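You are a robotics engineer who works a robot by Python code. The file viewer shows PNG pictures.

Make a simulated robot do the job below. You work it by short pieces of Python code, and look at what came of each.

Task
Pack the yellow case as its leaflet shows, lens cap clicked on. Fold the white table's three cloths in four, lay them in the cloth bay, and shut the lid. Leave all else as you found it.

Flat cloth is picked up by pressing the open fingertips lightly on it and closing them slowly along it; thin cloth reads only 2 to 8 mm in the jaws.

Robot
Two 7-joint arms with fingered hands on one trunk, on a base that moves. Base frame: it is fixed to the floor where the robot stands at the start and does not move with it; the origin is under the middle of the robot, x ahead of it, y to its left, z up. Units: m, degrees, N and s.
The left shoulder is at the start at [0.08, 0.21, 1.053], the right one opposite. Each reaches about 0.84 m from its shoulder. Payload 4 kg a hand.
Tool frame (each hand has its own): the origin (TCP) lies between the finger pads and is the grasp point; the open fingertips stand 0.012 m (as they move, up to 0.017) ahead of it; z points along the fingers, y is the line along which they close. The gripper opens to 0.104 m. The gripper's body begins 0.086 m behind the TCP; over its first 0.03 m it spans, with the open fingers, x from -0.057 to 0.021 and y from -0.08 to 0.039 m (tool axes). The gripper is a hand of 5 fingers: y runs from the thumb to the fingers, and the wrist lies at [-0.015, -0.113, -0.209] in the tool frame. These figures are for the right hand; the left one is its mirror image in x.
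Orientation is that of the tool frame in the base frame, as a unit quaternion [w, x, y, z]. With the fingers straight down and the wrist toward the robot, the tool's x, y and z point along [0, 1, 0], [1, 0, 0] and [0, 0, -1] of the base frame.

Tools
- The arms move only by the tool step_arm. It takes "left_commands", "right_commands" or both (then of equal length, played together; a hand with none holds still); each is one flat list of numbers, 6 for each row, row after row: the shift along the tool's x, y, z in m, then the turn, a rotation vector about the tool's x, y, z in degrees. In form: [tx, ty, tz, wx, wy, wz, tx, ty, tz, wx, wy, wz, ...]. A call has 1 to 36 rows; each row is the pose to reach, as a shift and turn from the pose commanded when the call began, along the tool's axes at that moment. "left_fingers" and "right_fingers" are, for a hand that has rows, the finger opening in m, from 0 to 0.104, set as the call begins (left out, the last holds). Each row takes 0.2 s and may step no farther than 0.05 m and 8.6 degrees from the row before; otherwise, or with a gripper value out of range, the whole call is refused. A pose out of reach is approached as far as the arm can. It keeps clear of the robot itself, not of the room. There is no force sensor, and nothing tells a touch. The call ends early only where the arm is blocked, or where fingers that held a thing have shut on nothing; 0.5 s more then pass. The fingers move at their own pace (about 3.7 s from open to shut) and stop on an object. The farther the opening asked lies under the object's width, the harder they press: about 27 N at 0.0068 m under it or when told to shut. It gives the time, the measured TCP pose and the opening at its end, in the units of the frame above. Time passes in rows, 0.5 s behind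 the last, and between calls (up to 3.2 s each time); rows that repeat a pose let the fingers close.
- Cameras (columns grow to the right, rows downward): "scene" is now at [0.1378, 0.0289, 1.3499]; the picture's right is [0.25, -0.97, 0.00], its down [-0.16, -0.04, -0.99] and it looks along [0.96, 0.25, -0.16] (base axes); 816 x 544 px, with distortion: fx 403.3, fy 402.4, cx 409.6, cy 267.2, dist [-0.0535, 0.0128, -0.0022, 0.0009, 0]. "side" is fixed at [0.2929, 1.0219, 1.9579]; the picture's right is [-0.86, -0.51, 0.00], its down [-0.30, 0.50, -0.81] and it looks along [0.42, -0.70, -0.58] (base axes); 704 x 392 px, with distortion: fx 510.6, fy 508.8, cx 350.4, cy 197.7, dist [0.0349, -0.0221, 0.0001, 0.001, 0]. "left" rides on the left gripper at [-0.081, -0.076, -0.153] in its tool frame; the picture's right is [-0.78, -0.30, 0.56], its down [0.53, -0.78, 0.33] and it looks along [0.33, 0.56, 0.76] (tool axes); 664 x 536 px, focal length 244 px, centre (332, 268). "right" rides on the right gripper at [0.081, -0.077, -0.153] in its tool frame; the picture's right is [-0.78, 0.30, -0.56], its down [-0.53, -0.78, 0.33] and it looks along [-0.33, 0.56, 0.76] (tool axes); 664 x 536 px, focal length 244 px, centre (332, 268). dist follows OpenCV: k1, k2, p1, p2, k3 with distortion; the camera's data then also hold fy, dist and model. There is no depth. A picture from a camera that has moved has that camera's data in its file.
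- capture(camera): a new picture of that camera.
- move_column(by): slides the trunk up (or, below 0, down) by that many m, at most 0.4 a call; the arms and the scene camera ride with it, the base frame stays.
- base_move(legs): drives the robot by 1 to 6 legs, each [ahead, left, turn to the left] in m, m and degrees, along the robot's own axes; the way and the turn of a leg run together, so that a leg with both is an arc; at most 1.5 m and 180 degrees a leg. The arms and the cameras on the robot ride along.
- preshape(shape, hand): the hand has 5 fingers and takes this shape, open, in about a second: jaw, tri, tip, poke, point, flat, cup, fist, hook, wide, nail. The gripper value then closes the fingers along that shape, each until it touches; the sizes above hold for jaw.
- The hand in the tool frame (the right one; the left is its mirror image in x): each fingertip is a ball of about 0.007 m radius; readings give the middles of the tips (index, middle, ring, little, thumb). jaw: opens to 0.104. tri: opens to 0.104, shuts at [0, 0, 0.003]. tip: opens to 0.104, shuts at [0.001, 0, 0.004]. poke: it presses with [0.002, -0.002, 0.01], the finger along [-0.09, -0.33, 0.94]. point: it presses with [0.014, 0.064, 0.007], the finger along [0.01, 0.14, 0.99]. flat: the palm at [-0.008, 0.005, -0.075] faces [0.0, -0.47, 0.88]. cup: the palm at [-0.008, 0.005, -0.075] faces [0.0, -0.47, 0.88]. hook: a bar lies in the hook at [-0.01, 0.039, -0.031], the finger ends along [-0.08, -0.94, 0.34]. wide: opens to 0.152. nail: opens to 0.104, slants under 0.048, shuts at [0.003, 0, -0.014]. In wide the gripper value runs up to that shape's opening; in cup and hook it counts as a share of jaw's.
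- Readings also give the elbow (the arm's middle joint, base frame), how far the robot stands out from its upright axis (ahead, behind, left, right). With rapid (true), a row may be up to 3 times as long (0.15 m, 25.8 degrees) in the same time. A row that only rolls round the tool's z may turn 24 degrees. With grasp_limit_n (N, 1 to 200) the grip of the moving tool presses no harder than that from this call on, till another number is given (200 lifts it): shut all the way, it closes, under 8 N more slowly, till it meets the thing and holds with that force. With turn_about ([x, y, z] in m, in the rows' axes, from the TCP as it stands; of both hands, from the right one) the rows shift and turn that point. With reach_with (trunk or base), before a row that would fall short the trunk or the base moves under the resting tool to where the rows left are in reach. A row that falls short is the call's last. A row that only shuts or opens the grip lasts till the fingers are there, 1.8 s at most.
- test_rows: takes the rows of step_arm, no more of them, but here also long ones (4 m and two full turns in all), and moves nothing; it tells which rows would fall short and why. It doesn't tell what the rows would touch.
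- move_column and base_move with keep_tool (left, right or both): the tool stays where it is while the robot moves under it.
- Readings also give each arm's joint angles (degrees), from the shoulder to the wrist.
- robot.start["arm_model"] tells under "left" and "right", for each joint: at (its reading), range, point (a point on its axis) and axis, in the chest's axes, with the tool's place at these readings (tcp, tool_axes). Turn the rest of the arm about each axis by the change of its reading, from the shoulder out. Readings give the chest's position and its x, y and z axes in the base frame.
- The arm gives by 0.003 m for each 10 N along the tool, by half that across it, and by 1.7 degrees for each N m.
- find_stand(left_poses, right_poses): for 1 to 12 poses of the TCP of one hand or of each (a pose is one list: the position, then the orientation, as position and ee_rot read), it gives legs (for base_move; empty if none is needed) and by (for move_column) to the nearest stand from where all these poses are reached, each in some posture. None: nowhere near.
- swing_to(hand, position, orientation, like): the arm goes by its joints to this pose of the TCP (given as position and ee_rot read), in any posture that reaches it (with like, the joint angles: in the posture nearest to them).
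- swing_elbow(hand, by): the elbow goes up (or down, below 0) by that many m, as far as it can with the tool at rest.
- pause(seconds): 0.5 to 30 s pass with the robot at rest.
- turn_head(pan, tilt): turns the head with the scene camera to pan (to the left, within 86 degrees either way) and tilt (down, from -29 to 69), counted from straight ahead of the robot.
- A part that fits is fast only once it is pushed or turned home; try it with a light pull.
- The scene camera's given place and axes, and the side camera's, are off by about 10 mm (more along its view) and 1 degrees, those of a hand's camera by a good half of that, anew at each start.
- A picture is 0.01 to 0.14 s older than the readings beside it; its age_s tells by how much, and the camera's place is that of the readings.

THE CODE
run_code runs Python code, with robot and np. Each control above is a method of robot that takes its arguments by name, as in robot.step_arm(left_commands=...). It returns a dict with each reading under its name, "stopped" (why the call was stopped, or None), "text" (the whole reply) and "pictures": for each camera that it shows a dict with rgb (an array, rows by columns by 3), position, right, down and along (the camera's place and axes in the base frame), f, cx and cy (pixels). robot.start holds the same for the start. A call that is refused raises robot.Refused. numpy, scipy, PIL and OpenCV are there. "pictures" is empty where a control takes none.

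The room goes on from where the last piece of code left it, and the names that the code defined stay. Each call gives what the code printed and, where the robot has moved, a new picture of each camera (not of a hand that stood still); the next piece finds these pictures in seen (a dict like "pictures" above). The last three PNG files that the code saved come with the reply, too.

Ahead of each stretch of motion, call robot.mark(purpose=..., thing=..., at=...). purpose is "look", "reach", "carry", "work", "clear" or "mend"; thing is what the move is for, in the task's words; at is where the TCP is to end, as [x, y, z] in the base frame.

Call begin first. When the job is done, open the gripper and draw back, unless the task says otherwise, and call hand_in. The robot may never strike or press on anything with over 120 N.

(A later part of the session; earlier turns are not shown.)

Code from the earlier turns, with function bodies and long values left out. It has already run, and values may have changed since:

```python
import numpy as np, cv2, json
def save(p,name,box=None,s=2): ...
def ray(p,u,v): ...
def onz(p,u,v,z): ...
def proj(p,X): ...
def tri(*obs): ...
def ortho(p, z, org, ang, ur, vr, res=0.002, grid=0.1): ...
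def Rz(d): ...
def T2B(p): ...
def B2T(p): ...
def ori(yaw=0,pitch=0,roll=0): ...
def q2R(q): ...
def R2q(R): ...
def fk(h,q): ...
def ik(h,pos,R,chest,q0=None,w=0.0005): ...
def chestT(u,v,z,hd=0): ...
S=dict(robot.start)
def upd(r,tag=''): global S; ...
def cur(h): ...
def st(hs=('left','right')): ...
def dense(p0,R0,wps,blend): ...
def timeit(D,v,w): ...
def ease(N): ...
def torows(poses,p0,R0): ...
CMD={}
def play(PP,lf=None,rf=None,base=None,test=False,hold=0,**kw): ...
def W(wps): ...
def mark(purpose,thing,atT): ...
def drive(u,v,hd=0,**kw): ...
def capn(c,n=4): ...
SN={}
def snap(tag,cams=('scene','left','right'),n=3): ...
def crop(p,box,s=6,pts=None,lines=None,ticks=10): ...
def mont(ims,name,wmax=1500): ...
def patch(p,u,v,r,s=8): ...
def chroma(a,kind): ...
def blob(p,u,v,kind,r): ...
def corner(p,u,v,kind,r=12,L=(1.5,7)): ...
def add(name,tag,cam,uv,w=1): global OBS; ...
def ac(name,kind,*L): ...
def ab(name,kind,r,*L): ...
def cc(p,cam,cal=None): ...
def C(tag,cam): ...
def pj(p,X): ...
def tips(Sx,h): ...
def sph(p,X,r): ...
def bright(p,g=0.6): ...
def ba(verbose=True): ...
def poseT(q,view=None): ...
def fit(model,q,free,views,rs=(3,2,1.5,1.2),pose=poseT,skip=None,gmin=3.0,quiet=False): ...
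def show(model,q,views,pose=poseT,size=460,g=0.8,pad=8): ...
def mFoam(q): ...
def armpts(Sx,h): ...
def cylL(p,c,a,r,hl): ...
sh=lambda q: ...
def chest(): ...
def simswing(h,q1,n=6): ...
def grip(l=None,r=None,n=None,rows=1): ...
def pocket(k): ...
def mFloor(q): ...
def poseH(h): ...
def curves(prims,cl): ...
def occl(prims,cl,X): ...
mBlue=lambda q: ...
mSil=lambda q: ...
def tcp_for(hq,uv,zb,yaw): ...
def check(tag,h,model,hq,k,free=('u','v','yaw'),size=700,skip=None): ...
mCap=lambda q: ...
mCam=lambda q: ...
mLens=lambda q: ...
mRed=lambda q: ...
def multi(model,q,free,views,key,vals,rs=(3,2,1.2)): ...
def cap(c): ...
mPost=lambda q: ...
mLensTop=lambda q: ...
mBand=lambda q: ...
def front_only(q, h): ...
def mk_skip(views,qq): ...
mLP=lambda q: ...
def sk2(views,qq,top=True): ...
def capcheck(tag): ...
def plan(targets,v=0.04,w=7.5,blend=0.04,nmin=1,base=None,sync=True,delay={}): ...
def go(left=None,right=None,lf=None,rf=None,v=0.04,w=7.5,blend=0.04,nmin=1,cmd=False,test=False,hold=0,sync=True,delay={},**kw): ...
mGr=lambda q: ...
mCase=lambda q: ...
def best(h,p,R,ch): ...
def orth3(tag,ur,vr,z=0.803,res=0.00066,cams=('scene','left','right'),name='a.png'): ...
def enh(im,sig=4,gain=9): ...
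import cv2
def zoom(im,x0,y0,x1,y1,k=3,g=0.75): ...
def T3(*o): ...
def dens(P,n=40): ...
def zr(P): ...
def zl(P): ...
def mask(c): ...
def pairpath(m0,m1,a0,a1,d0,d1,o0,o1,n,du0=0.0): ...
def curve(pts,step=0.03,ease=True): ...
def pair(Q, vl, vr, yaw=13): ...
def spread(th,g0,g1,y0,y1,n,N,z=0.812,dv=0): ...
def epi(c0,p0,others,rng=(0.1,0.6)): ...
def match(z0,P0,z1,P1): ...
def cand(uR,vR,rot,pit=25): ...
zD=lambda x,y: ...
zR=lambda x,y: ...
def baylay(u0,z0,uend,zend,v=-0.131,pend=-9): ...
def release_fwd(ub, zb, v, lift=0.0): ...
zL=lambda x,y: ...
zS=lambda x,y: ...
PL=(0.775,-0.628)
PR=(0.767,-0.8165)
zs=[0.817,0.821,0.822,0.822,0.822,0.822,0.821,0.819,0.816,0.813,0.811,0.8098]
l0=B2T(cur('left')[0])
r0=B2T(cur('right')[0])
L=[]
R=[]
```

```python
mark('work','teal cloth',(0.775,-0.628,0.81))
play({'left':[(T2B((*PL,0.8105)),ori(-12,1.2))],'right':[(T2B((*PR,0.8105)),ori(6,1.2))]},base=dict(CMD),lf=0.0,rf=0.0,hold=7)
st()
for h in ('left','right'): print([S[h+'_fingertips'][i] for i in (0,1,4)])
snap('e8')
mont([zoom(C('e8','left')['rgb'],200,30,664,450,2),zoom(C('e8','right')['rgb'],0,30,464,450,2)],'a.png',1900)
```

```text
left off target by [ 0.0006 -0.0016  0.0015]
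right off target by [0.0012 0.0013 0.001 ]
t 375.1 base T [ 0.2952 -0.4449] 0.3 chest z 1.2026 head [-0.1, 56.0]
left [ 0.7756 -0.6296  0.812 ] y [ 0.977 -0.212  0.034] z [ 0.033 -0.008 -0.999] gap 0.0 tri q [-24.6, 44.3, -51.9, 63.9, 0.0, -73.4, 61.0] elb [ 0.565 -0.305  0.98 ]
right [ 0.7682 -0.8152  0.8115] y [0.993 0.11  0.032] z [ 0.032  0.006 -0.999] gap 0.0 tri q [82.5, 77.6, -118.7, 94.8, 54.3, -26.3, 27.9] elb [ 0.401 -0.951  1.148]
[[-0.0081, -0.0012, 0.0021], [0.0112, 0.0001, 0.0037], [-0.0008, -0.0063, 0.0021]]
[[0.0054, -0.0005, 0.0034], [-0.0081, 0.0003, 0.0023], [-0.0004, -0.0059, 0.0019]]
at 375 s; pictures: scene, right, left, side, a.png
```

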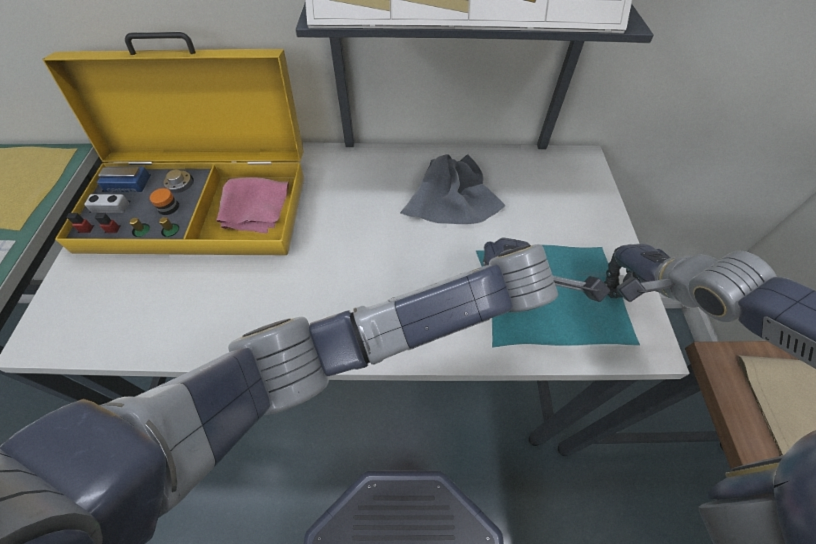

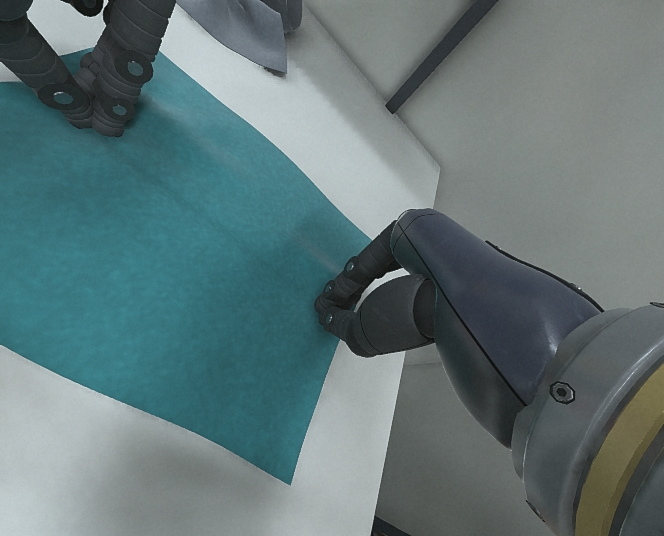

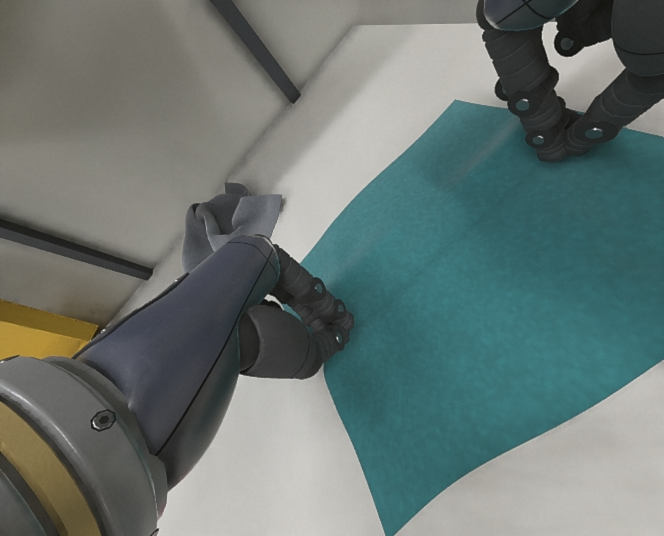

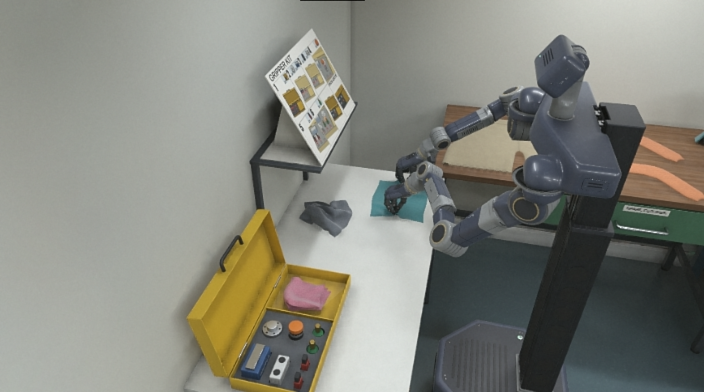

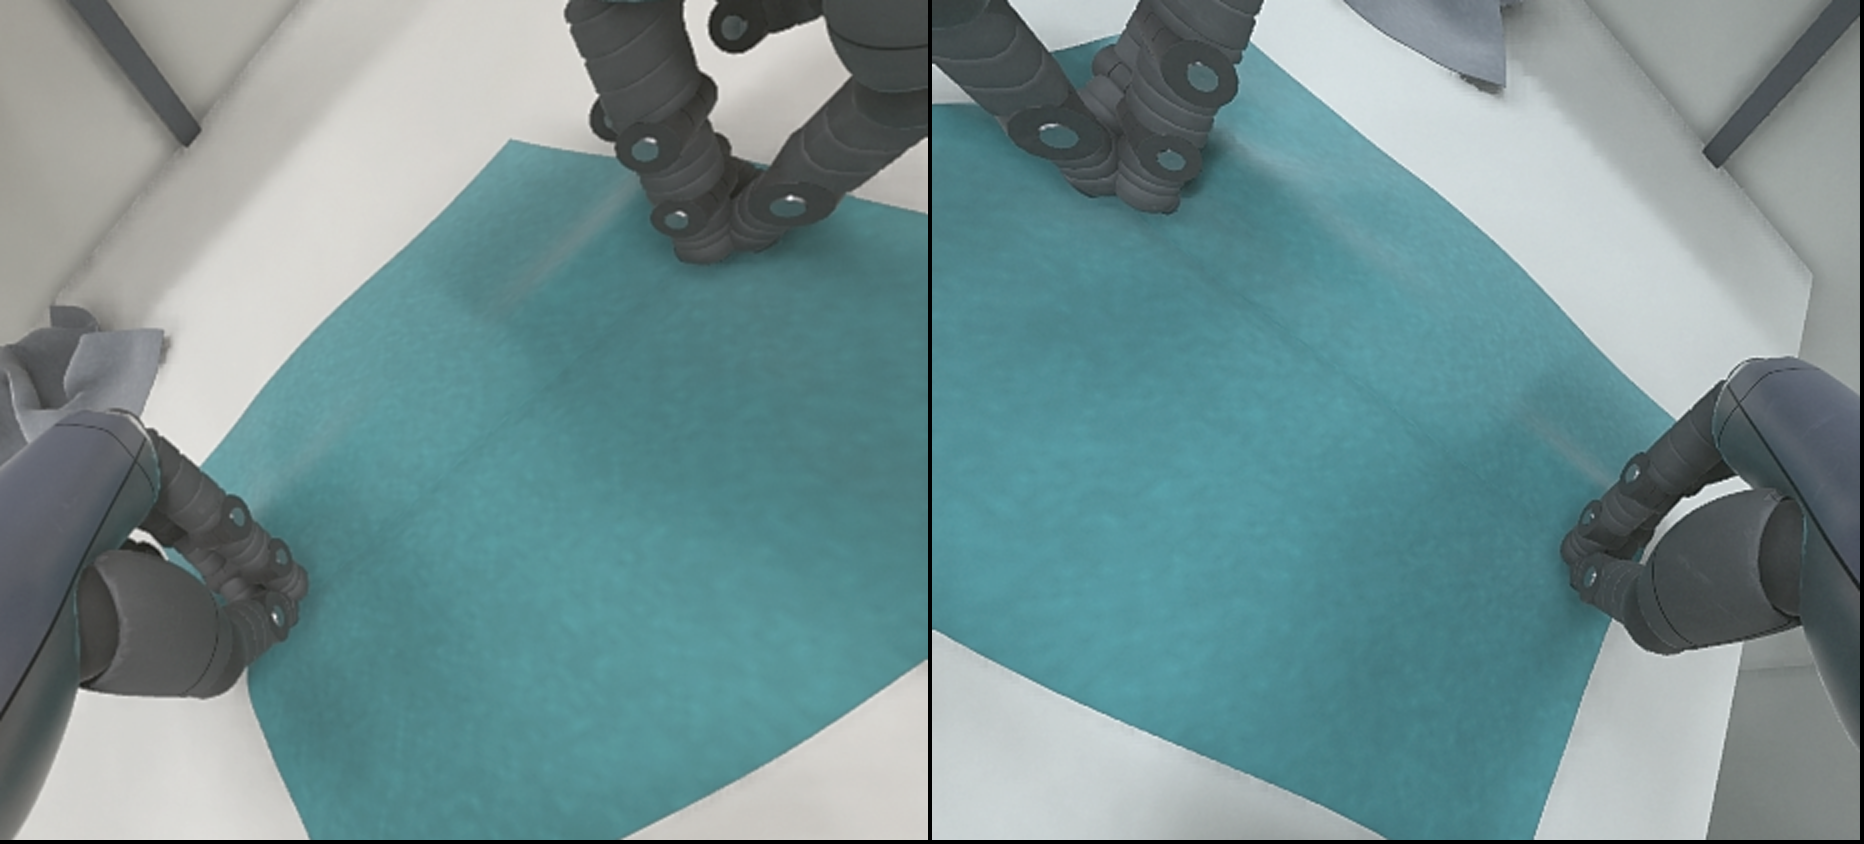

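```python
snap('e9',('scene','left','right','side'),n=6)
orth3('e9',(0.60,0.95),(-0.90,-0.55),z=0.803,res=0.00066)
def enh(a,lo=1,hi=99):
    a=a.astype(np.float32); l,h=np.percentile(a,lo),np.percentile(a,hi); return ((a-l)/(h-l)*255).clip(0,255).astype('u1')
mont([enh(zoom(C('e9','left')['rgb'],440,70,664,220,4,0.6)),enh(zoom(C('e9','right')['rgb'],0,20,224,170,4,0.6)),enh(zoom(C('e9','left')['rgb'],230,240,454,390,4,0.6)),enh(zoom(C('e9','right')['rgb'],210,220,434,370,4,0.6))],'b.png',1810)
mont([zoom(C('e9','side')['rgb'],350,160,450,235,8),zoom(C('e9','scene')['rgb'],460,225,660,365,4)],'c.png',1810)
```

```text
at 375 s; pictures: a.png, b.png, c.png
```

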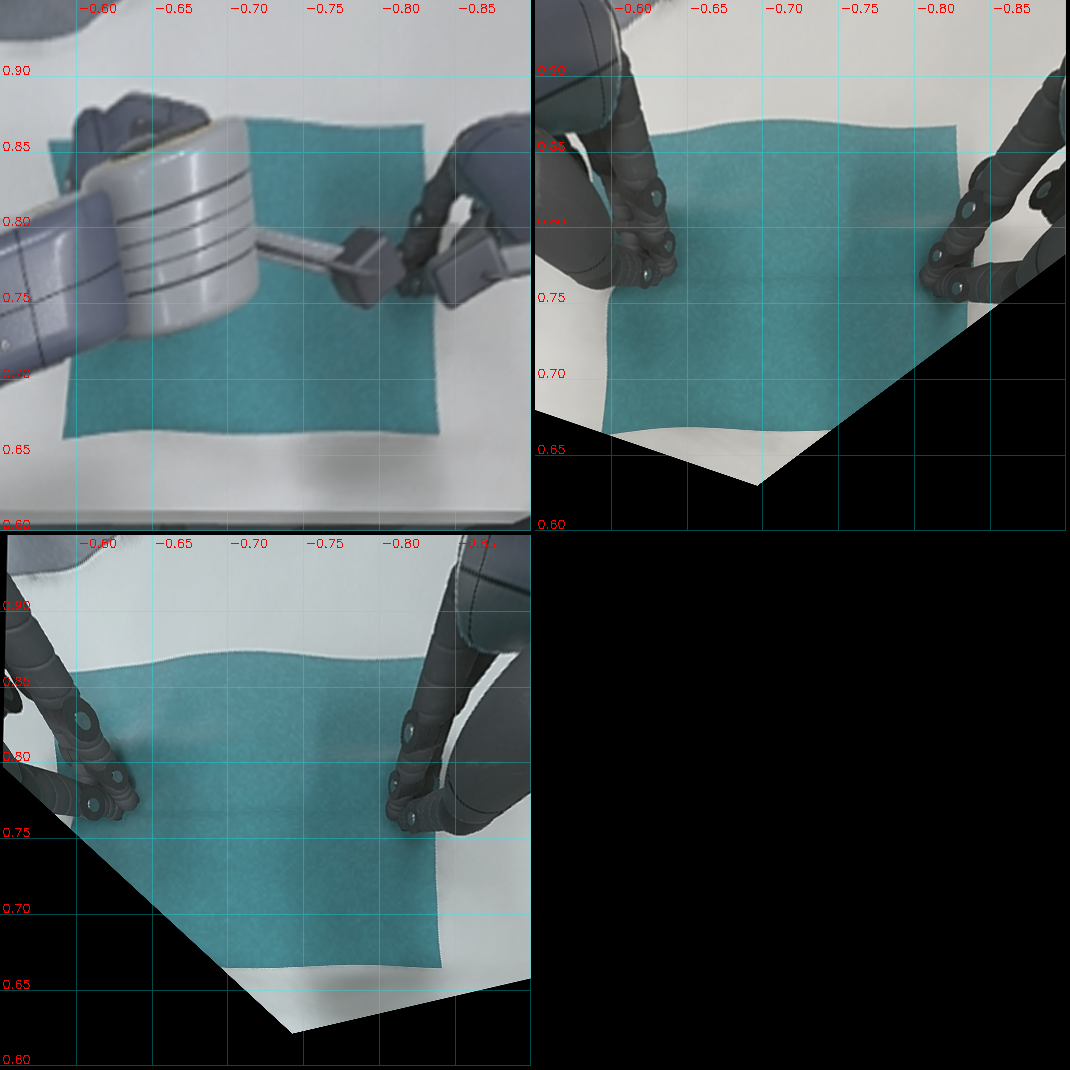

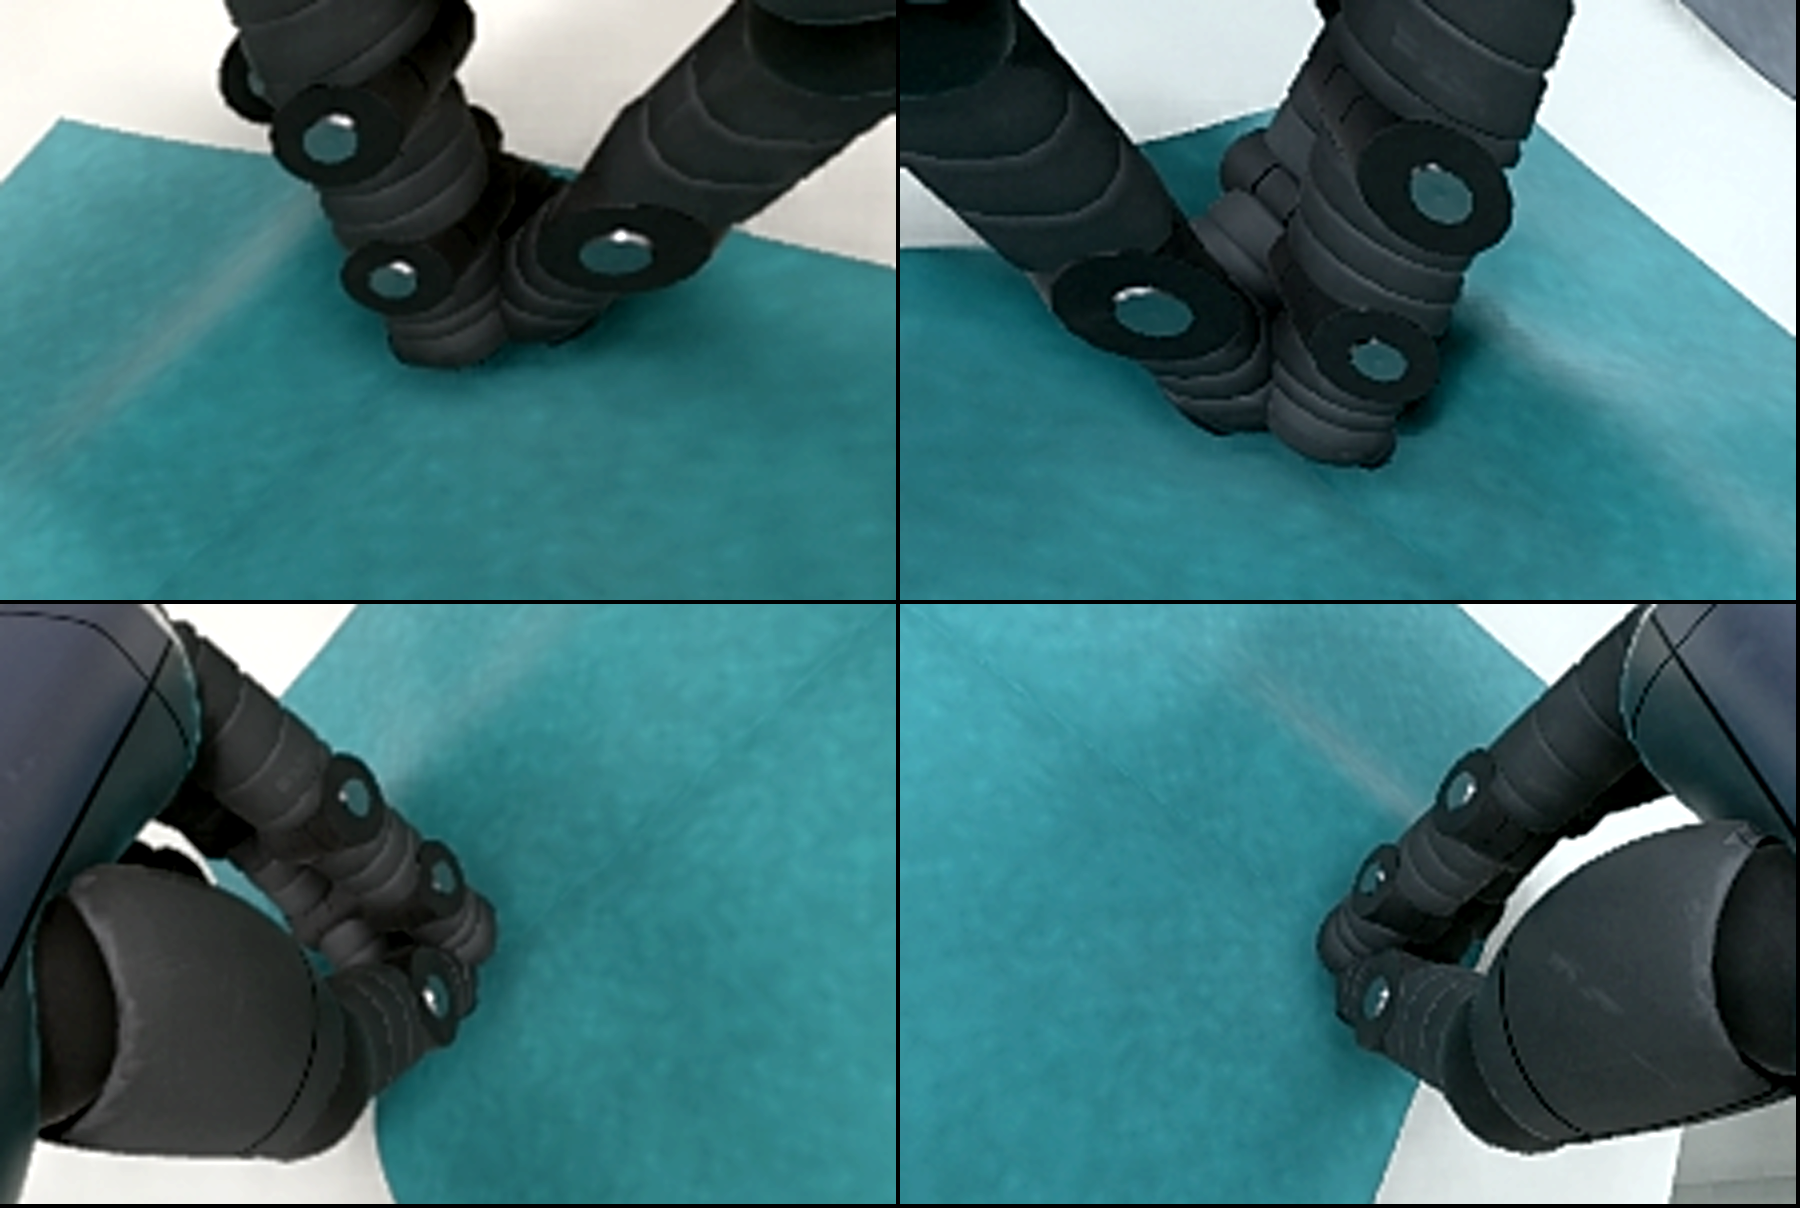

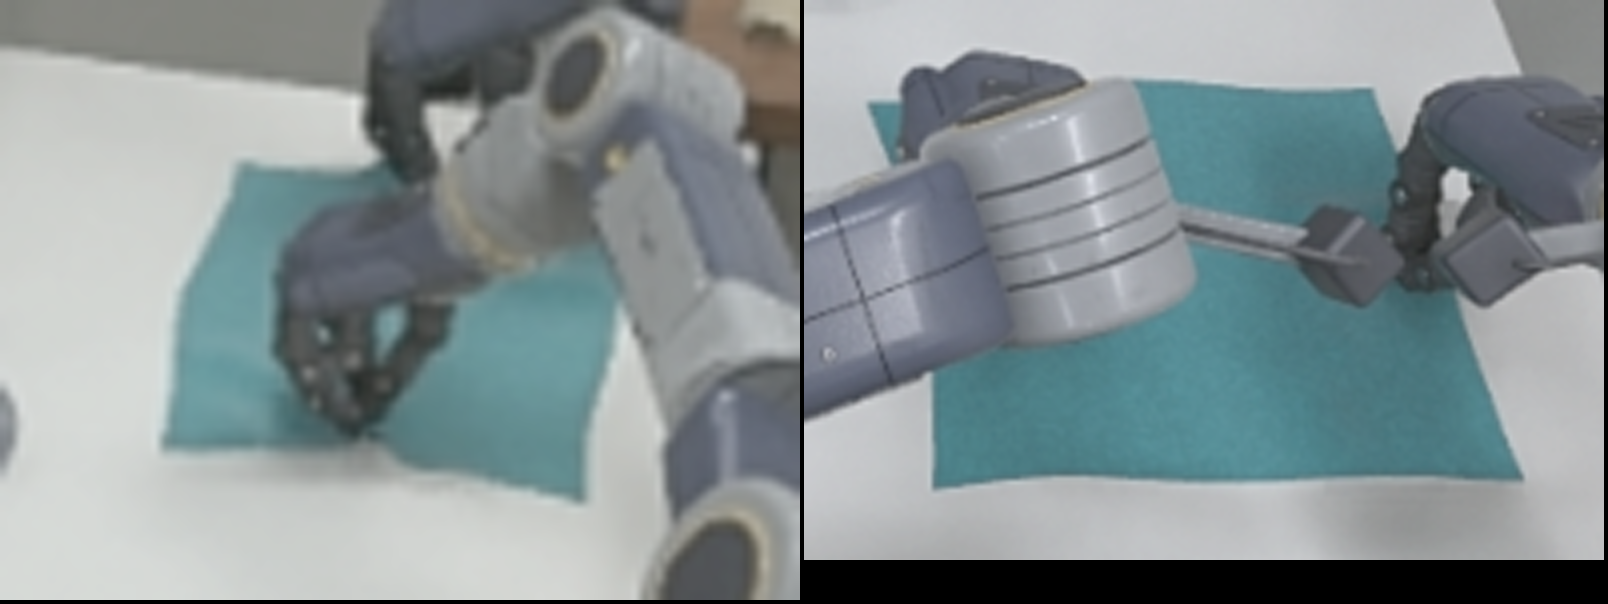

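```python
for t,d in SN.items():
    s=d.get('S')
    if not s or s['time']<150: continue
    try:
        pl=B2T(np.array(s['left_position'])) if 'left_position' in s else None
    except Exception as e: pl=None
    keys=[k for k in s if 'pos' in k]
    break
print(keys)
for t,d in SN.items():
    s=d.get('S')
    if not s or s['time']<150: continue
    def P(h):
        for k in (h+'_position',h+'_ee_pos',h+'_tcp'):
            if k in s: return B2T(np.array(s[k])).round(3)
    print(t,s['time'],P('left'),s['left_finger_gap'],s['left_shape'],P('right'),s['right_finger_gap'],s['right_shape'],np.round(np.array(s['left_fingertips'])[[0,1,4],1],4))
```

```text
['left_position', 'right_position', 'chest position']
p43 154.6 [ 0.759 -0.294  0.899] 0.0429 tri [ 0.765 -0.513  0.893] 0.024 tri [ 0.0287  0.0303 -0.0302]
c1 159.2 [ 0.764 -0.314  0.815] 0.0 tri [ 0.771 -0.512  0.815] 0.0 tri [ 0.0032  0.0045 -0.0087]
c2 161.1 [ 0.764 -0.314  0.845] 0.0 tri [ 0.771 -0.512  0.845] 0.0 tri [ 0.0044  0.0026 -0.003 ]
c3 164.9 [ 0.761 -0.322  0.812] 0.0783 tri [ 0.782 -0.507  0.812] 0.0795 tri [ 0.0425  0.0443 -0.0445]
c4 166.4 [ 0.762 -0.322  0.811] 0.0261 tri [ 0.782 -0.507  0.811] 0.0288 tri [ 0.0183  0.0176 -0.0149]
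c5 168.0 [ 0.762 -0.322  0.811] 0.0132 tri [ 0.782 -0.507  0.812] 0.0135 tri [ 0.01    0.0096 -0.0044]
c6 170.4 [ 0.762 -0.322  0.915] 0.0045 tri [ 0.782 -0.505  0.916] 0.0096 tri [ 0.0096  0.0072 -0.0067]
c7 174.3 [ 0.881 -0.32   0.823] 0.0045 tri [ 0.881 -0.508  0.823] 0.0093 tri [ 0.0096  0.0072 -0.0067]
c8 177.5 [ 0.885 -0.31   0.89 ] 0.0798 tri [ 0.886 -0.53   0.89 ] 0.0795 tri [ 0.0473  0.0466 -0.0485]
c9 180.9 [ 0.85  -0.409  0.813] 0.0795 tri [ 0.764 -0.8    0.89 ] 0.0795 tri [ 0.0473  0.0466 -0.0485]
c10 185.4 [ 0.85  -0.409  0.813] 0.0 tri [ 0.765 -0.8    0.89 ] 0.0795 tri [ 0.0024  0.0035 -0.0104]
c11 190.8 [ 0.83  -0.319  0.884] 0.0591 tri [ 0.82  -0.529  0.885] 0.06 tri [ 0.0366  0.0371 -0.0374]
d0 190.8 [ 0.83  -0.319  0.884] 0.0591 tri [ 0.82  -0.529  0.885] 0.06 tri [ 0.0366  0.0371 -0.0374]
d1 192.4 [ 0.837 -0.314  0.813] 0.0591 tri [ 0.843 -0.503  0.812] 0.06 tri [ 0.0366  0.0371 -0.0374]
d2 195.9 [ 0.836 -0.315  0.814] 0.0 tri [ 0.842 -0.502  0.813] 0.0 tri [ 0.0042  0.0041 -0.0078]
d3 198.5 [ 0.701 -0.312  1.012] 0.0 tri [ 0.7   -0.505  1.013] 0.0 tri [ 0.0054  0.0037 -0.0075]
d4 201.8 [ 0.78  -0.329  1.116] 0.0 tri [ 0.76  -0.562  0.981] 0.0498 tri [ 0.0058  0.0037 -0.007 ]
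d5 201.8 [ 0.78  -0.329  1.116] 0.0 tri [ 0.76  -0.562  0.981] 0.0498 tri [ 0.0058  0.0037 -0.007 ]
d6 206.4 [ 0.78  -0.328  1.115] 0.0 tri [ 0.793 -0.376  0.952] 0.075 tri [ 0.0058  0.0037 -0.007 ]
d7 210.4 [ 0.78  -0.328  1.115] 0.0 tri [ 0.793 -0.369  0.95 ] 0.0 tri [ 0.0058  0.0037 -0.007 ]
d8 215.3 [ 0.714 -0.318  1.024] 0.0 tri [ 0.714 -0.5    1.025] 0.0 tri [ 0.0047  0.0037 -0.0068]
d9 215.3 [ 0.714 -0.318  1.024] 0.0 tri [ 0.714 -0.5    1.025] 0.0 tri [ 0.0047  0.0037 -0.0068]
d10 220.1 [ 0.709 -0.31   0.871] 0.0 tri [ 0.713 -0.491  0.866] 0.0 tri [ 0.0047  0.0037 -0.0068]
d11 222.0 [ 0.783 -0.313  0.836] 0.0 tri [ 0.775 -0.496  0.837] 0.0 tri [ 0.0047  0.0037 -0.0068]
d12 226.8 [ 0.788 -0.414  0.9  ] 0.0789 tri [ 0.763 -0.802  0.887] 0.0792 tri [ 0.0475  0.0462 -0.0486]
d13 230.1 [ 0.8   -0.414  0.875] 0.0789 tri [ 0.763 -0.801  0.887] 0.0792 tri [ 0.0475  0.0462 -0.0486]
d14 235.1 [ 0.763 -0.319  0.813] 0.0222 tri [ 0.783 -0.492  0.813] 0.0252 tri [ 0.0177  0.0173 -0.0192]
d15 238.3 [ 0.796 -0.32   0.813] 0.0894 tri [ 0.81  -0.491  0.813] 0.0801 tri [ 0.0532  0.0524 -0.0532]
d16 240.3 [ 0.826 -0.314  0.836] 0.0222 tri [ 0.835 -0.5    0.849] 0.0792 tri [ 0.0185  0.0194 -0.0185]
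d17 244.2 [ 0.891 -0.349  0.812] 0.0585 tri [ 0.76 -0.6   0.97] 0.0792 tri [ 0.0363  0.0358 -0.0374]
d18 247.9 [ 0.892 -0.349  0.813] 0.0 tri [ 0.76 -0.6   0.97] 0.0792 tri [ 0.0032 -0.0018 -0.0096]
d19 251.6 [ 0.78  -0.329  1.122] 0.0 tri [ 0.761 -0.6    0.969] 0.0792 tri [ 0.0034 -0.0042 -0.0066]
d20 255.1 [ 0.78  -0.329  1.122] 0.0 tri [ 0.808 -0.359  0.967] 0.0492 tri [ 0.0034 -0.0042 -0.0066]
d21 256.7 [ 0.78  -0.329  1.122] 0.0 tri [ 0.807 -0.358  0.967] 0.0063 tri [ 0.0034 -0.0042 -0.0066]
d22 263.7 [ 0.759 -0.269  0.98 ] 0.0588 tri [ 0.779 -0.519  1.126] 0.0 tri [ 0.0367  0.0368 -0.0377]
d23 263.7 [ 0.759 -0.269  0.98 ] 0.0588 tri [ 0.779 -0.519  1.126] 0.0 tri [ 0.0367  0.0368 -0.0377]
d24 272.4 [ 0.782 -0.408  0.984] 0.0717 tri [ 0.87  -0.501  1.125] 0.0 tri [ 0.0445  0.0437 -0.0458]
d25 272.4 [ 0.782 -0.408  0.984] 0.0717 tri [ 0.87  -0.501  1.125] 0.0 tri [ 0.0445  0.0437 -0.0458]
d26 278.0 [ 0.8   -0.349  0.97 ] 0.0438 tri [ 0.78  -0.52   1.124] 0.0 tri [ 0.0294  0.0295 -0.0311]
d27 282.6 [ 0.816 -0.52   0.949] 0.0291 tri [ 0.78  -0.521  1.125] 0.0 tri [ 0.0229  0.0232 -0.0241]
d28 289.2 [ 0.79  -0.336  1.075] 0.0 tri [ 0.79  -0.511  1.077] 0.0 tri [ 0.0032  0.0026 -0.0063]
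d29 294.1 [ 0.801 -0.35   1.144] 0.0 tri [ 0.78  -0.543  0.979] 0.0453 tri [ 0.001   0.0026 -0.0063]
d30 294.1 [ 0.801 -0.35   1.144] 0.0 tri [ 0.78  -0.543  0.979] 0.0453 tri [ 0.001   0.0026 -0.0063]
d31 302.6 [ 0.799 -0.37   1.145] 0.0 tri [ 0.765 -0.524  0.99 ] 0.0306 tri [ 0.0003  0.0044 -0.0059]
d32 305.0 [ 0.799 -0.369  1.145] 0.0 tri [ 0.769 -0.401  0.984] 0.0246 tri [ 0.0003  0.0044 -0.0059]
d33 307.7 [ 0.8   -0.369  1.145] 0.0 tri [ 0.735 -0.397  0.986] 0.0246 tri [ 0.0003  0.0044 -0.0059]
d34 307.7 [ 0.8   -0.369  1.145] 0.0 tri [ 0.735 -0.397  0.986] 0.0246 tri [ 0.0003  0.0044 -0.0059]
d35 309.5 [ 0.8   -0.369  1.145] 0.0 tri [ 0.737 -0.365  0.982] 0.0246 tri [ 0.0003  0.0044 -0.0059]
d36 316.4 [ 0.8   -0.316  1.061] 0.0 tri [ 0.799 -0.504  1.061] 0.0 tri [ 0.0013  0.0032 -0.0044]
d37 321.9 [ 0.939 -0.308  0.901] 0.0 tri [ 0.931 -0.499  0.893] 0.0 tri [ 0.003   0.0032 -0.0044]
d38 324.8 [ 0.791 -0.317  0.826] 0.0 tri [ 0.795 -0.511  0.826] 0.0 tri [ 0.0042  0.0029 -0.0055]
d39 326.0 [ 0.792 -0.316  0.824] 0.0 tri [ 0.777 -0.511  0.824] 0.0 tri [ 0.0042  0.0029 -0.0055]
d40 331.5 [ 0.824 -0.414  0.885] 0.0786 tri [ 0.762 -0.802  0.89 ] 0.0783 tri [ 0.0472  0.0468 -0.0484]
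d41 337.7 [ 0.767 -0.435  0.815] 0.0 tri [ 0.762 -0.802  0.89 ] 0.0783 tri [-0.0008  0.0012 -0.014 ]
d42 342.4 [ 0.796 -0.129  0.908] 0.0 tri [ 0.762 -0.802  0.89 ] 0.0783 tri [-0.0008  0.0012 -0.0143]
d43 346.3 [ 0.993 -0.132  0.823] 0.0 tri [ 0.762 -0.802  0.89 ] 0.0783 tri [-0.0008  0.0012 -0.0143]
d44 349.7 [ 0.96 -0.16  0.92] 0.03 tri [ 0.762 -0.802  0.89 ] 0.0783 tri [ 0.0218  0.0213 -0.0228]
e1 358.9 [ 0.771 -0.629  0.813] 0.0 tri [ 0.761 -0.819  0.814] 0.0 tri [-0.0004  0.0001 -0.0138]
e2 358.9 [ 0.771 -0.629  0.813] 0.0 tri [ 0.761 -0.819  0.814] 0.0 tri [-0.0004  0.0001 -0.0138]
e3 360.4 [ 0.771 -0.628  0.811] 0.0792 tri [ 0.761 -0.82   0.812] 0.0801 tri [ 0.0482  0.0482 -0.049 ]
e4 364.3 [ 0.78 -0.63  0.81] 0.0237 tri [ 0.774 -0.818  0.811] 0.0201 tri [ 0.0146  0.0139 -0.0102]
e5 368.1 [ 0.779 -0.63   0.811] 0.0888 tri [ 0.773 -0.817  0.812] 0.09 tri [ 0.051   0.0519 -0.0527]
e6 368.1 [ 0.779 -0.63   0.811] 0.0888 tri [ 0.773 -0.817  0.812] 0.09 tri [ 0.051   0.0519 -0.0527]
e7 371.4 [ 0.776 -0.628  0.812] 0.0381 tri [ 0.769 -0.816  0.813] 0.0378 tri [ 0.0256  0.0271 -0.0267]
e8 375.1 [ 0.776 -0.63   0.812] 0.0 tri [ 0.768 -0.815  0.811] 0.0 tri [-0.0012  0.0001 -0.0063]
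e9 375.1 [ 0.776 -0.63   0.812] 0.0 tri [ 0.768 -0.815  0.811] 0.0 tri [-0.0012  0.0001 -0.0063]
at 375 s; pictures: none, as the robot has not moved
```

```python
ims=[]
for t in ('c1','c5','d2','d18','e1','e4'):
    try:
        im=C(t,'left')['rgb']; z=zoom(im,230,40,664,430,1.35,0.7).copy(); cv2.putText(z,t,(5,25),0,0.9,(255,0,0),2); ims.append(z)
    except Exception as e: print(t,e)
mont(ims,'a.png',1800)
```

```text
at 375 s; pictures: a.png
```

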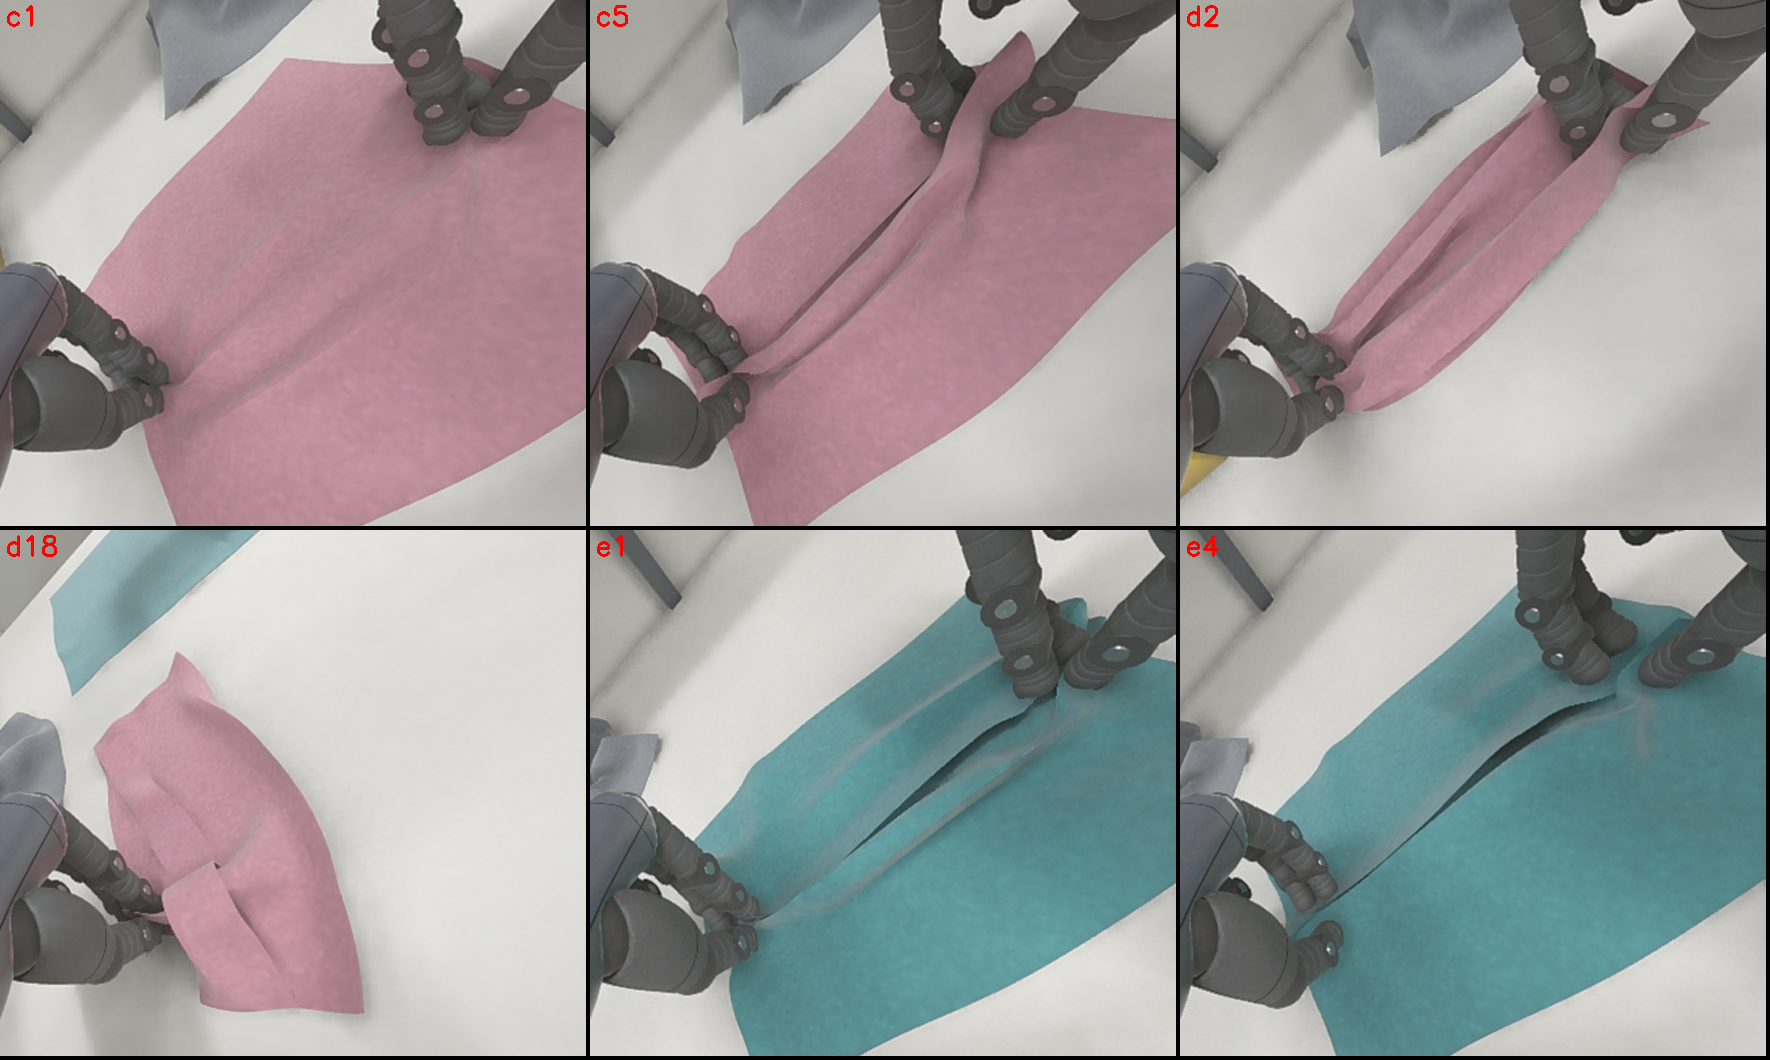

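```python
mark('work','teal cloth',(0.775,-0.628,0.832))
zs=[0.814,0.819,0.825,0.831]
play({'left':[(T2B((*PL,z)),ori(-12,1.2)) for z in zs],'right':[(T2B((*PR,z)),ori(6,1.2)) for z in zs]},base=dict(CMD))
st()
for h in ('left','right'): print([S[h+'_fingertips'][i] for i in (0,1,4)])
snap('e10')
mont([zoom(C('e10','left')['rgb'],200,30,664,450,2),zoom(C('e10','right')['rgb'],0,30,464,450,2)],'a.png',1900)
```

```text
left off target by [ 0.0009 -0.0001 -0.0017]
right off target by [ 0.0007 -0.0005 -0.0021]
t 376.4 base T [ 0.2952 -0.4448] 0.3 chest z 1.2026 head [-0.1, 56.0]
left [ 0.7759 -0.6281  0.8293] y [ 0.978 -0.208  0.027] z [ 0.027 -0.003 -1.   ] gap 0.0 tri q [-24.4, 45.3, -51.1, 66.2, 0.8, -76.5, 59.7] elb [ 0.569 -0.306  0.983]
right [ 0.7677 -0.817   0.8289] y [0.994 0.107 0.029] z [ 0.029  0.003 -1.   ] gap 0.0 tri q [83.0, 80.3, -117.5, 97.0, 56.8, -27.7, 27.7] elb [ 0.399 -0.954  1.161]
[[-0.0092, -0.0005, 0.0031], [0.0114, -0.0005, 0.0038], [0.0001, -0.0051, 0.0025]]
[[0.0095, 0.0004, 0.0026], [-0.0081, 0.0003, 0.0023], [0.0003, -0.0053, 0.0005]]
at 378 s; pictures: scene, right, left, side, a.png
```

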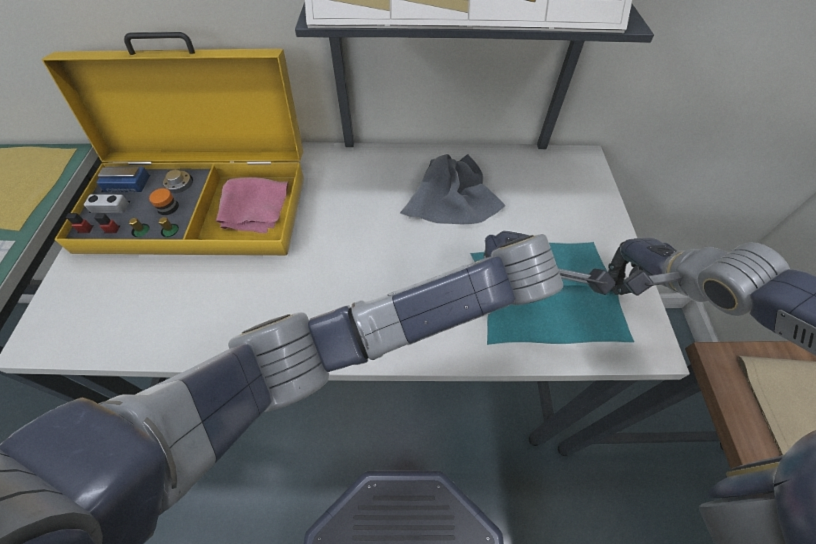

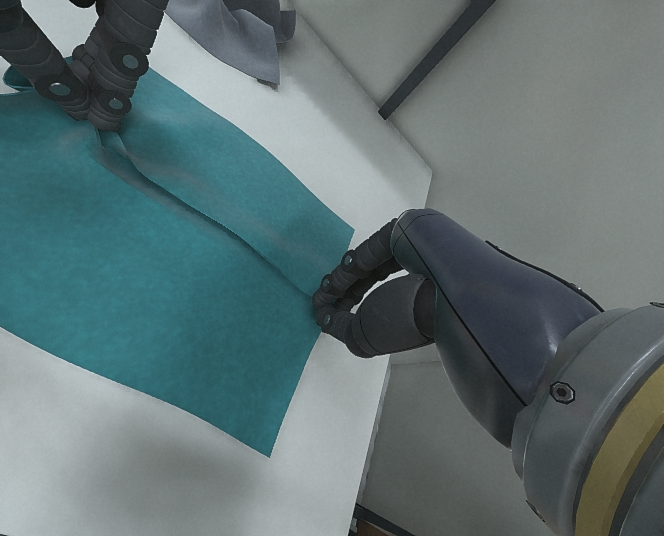

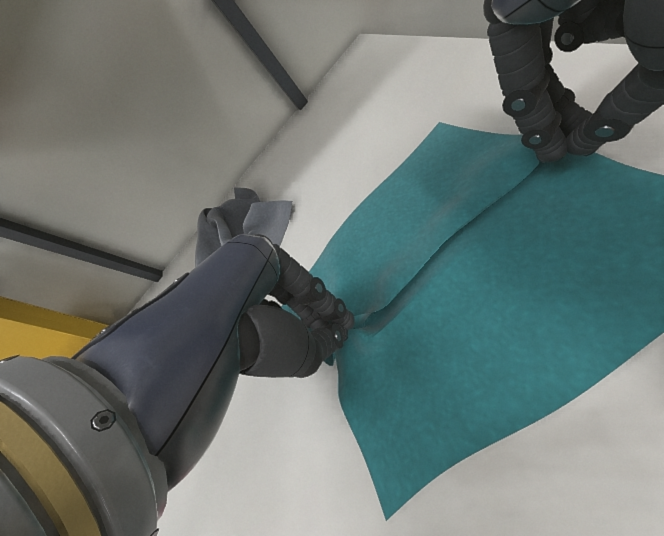

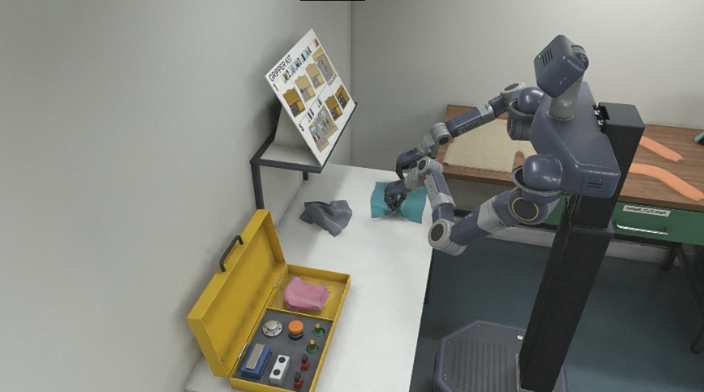

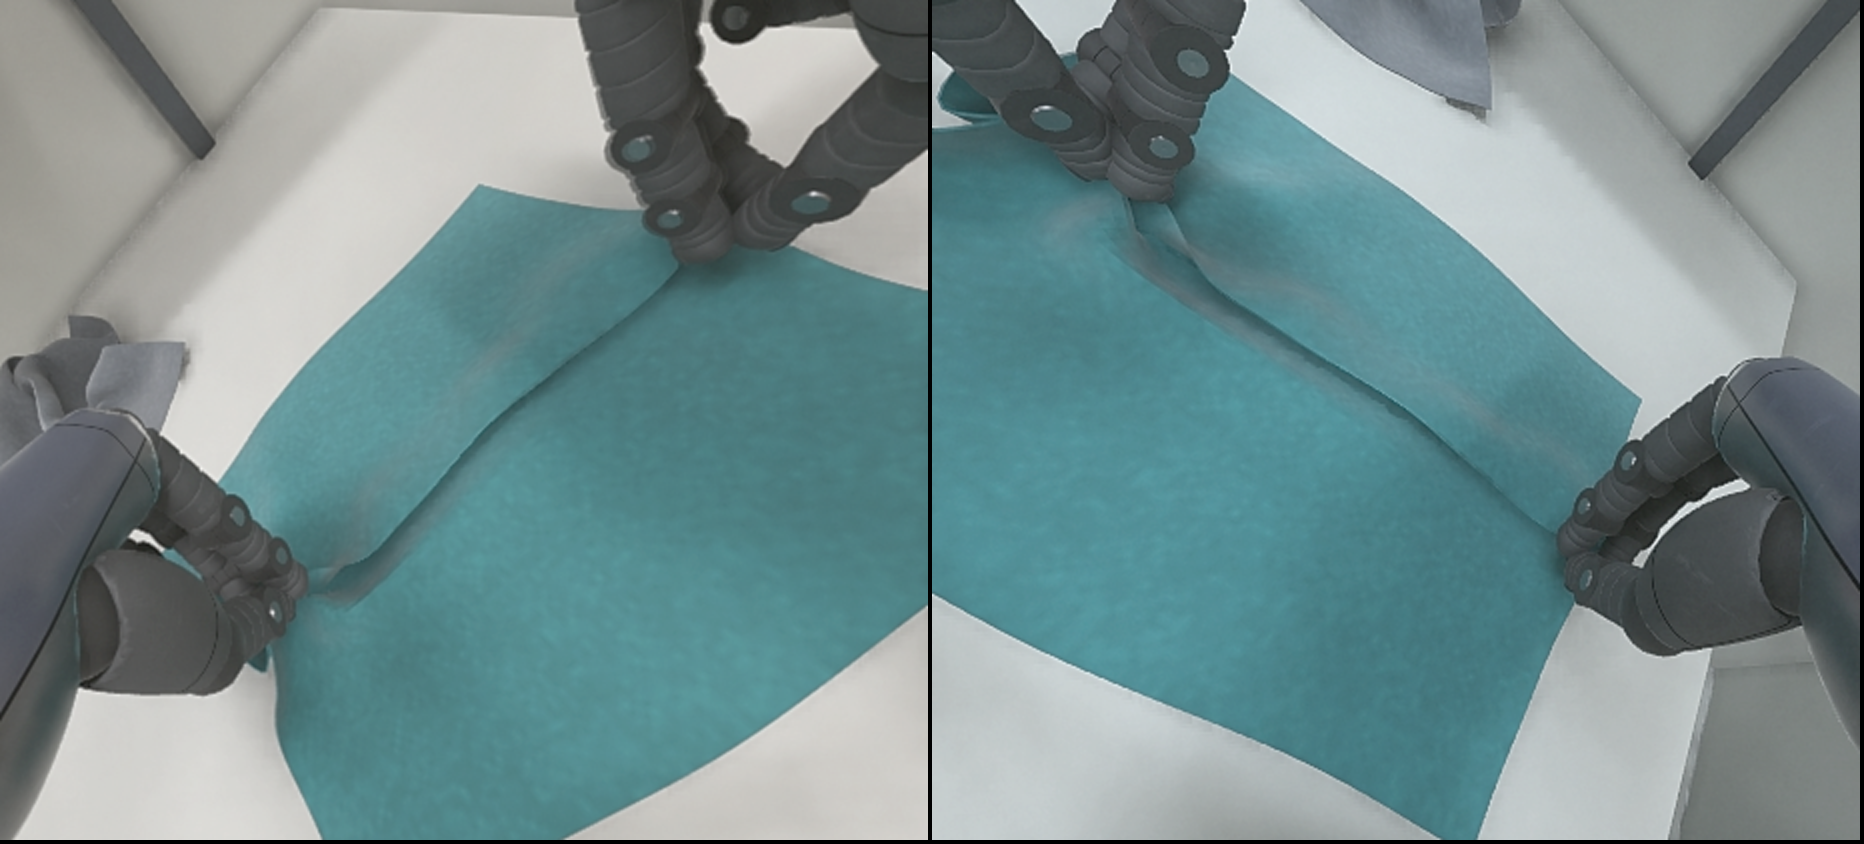

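```python
snap('e11',('scene','left','right','side'),n=6)
orth3('e11',(0.60,0.95),(-0.90,-0.55),z=0.803,res=0.00066)
mont([enh(zoom(C('e11','left')['rgb'],440,70,664,220,4,0.6)),enh(zoom(C('e11','right')['rgb'],0,20,224,170,4,0.6)),enh(zoom(C('e11','left')['rgb'],230,240,454,390,4,0.6)),enh(zoom(C('e11','right')['rgb'],210,220,434,370,4,0.6))],'b.png',1810)
mont([zoom(C('e11','side')['rgb'],350,160,450,235,8),zoom(C('e11','scene')['rgb'],460,225,660,365,4)],'c.png',1810)
```

```text
at 381 s; pictures: a.png, b.png, c.png
```

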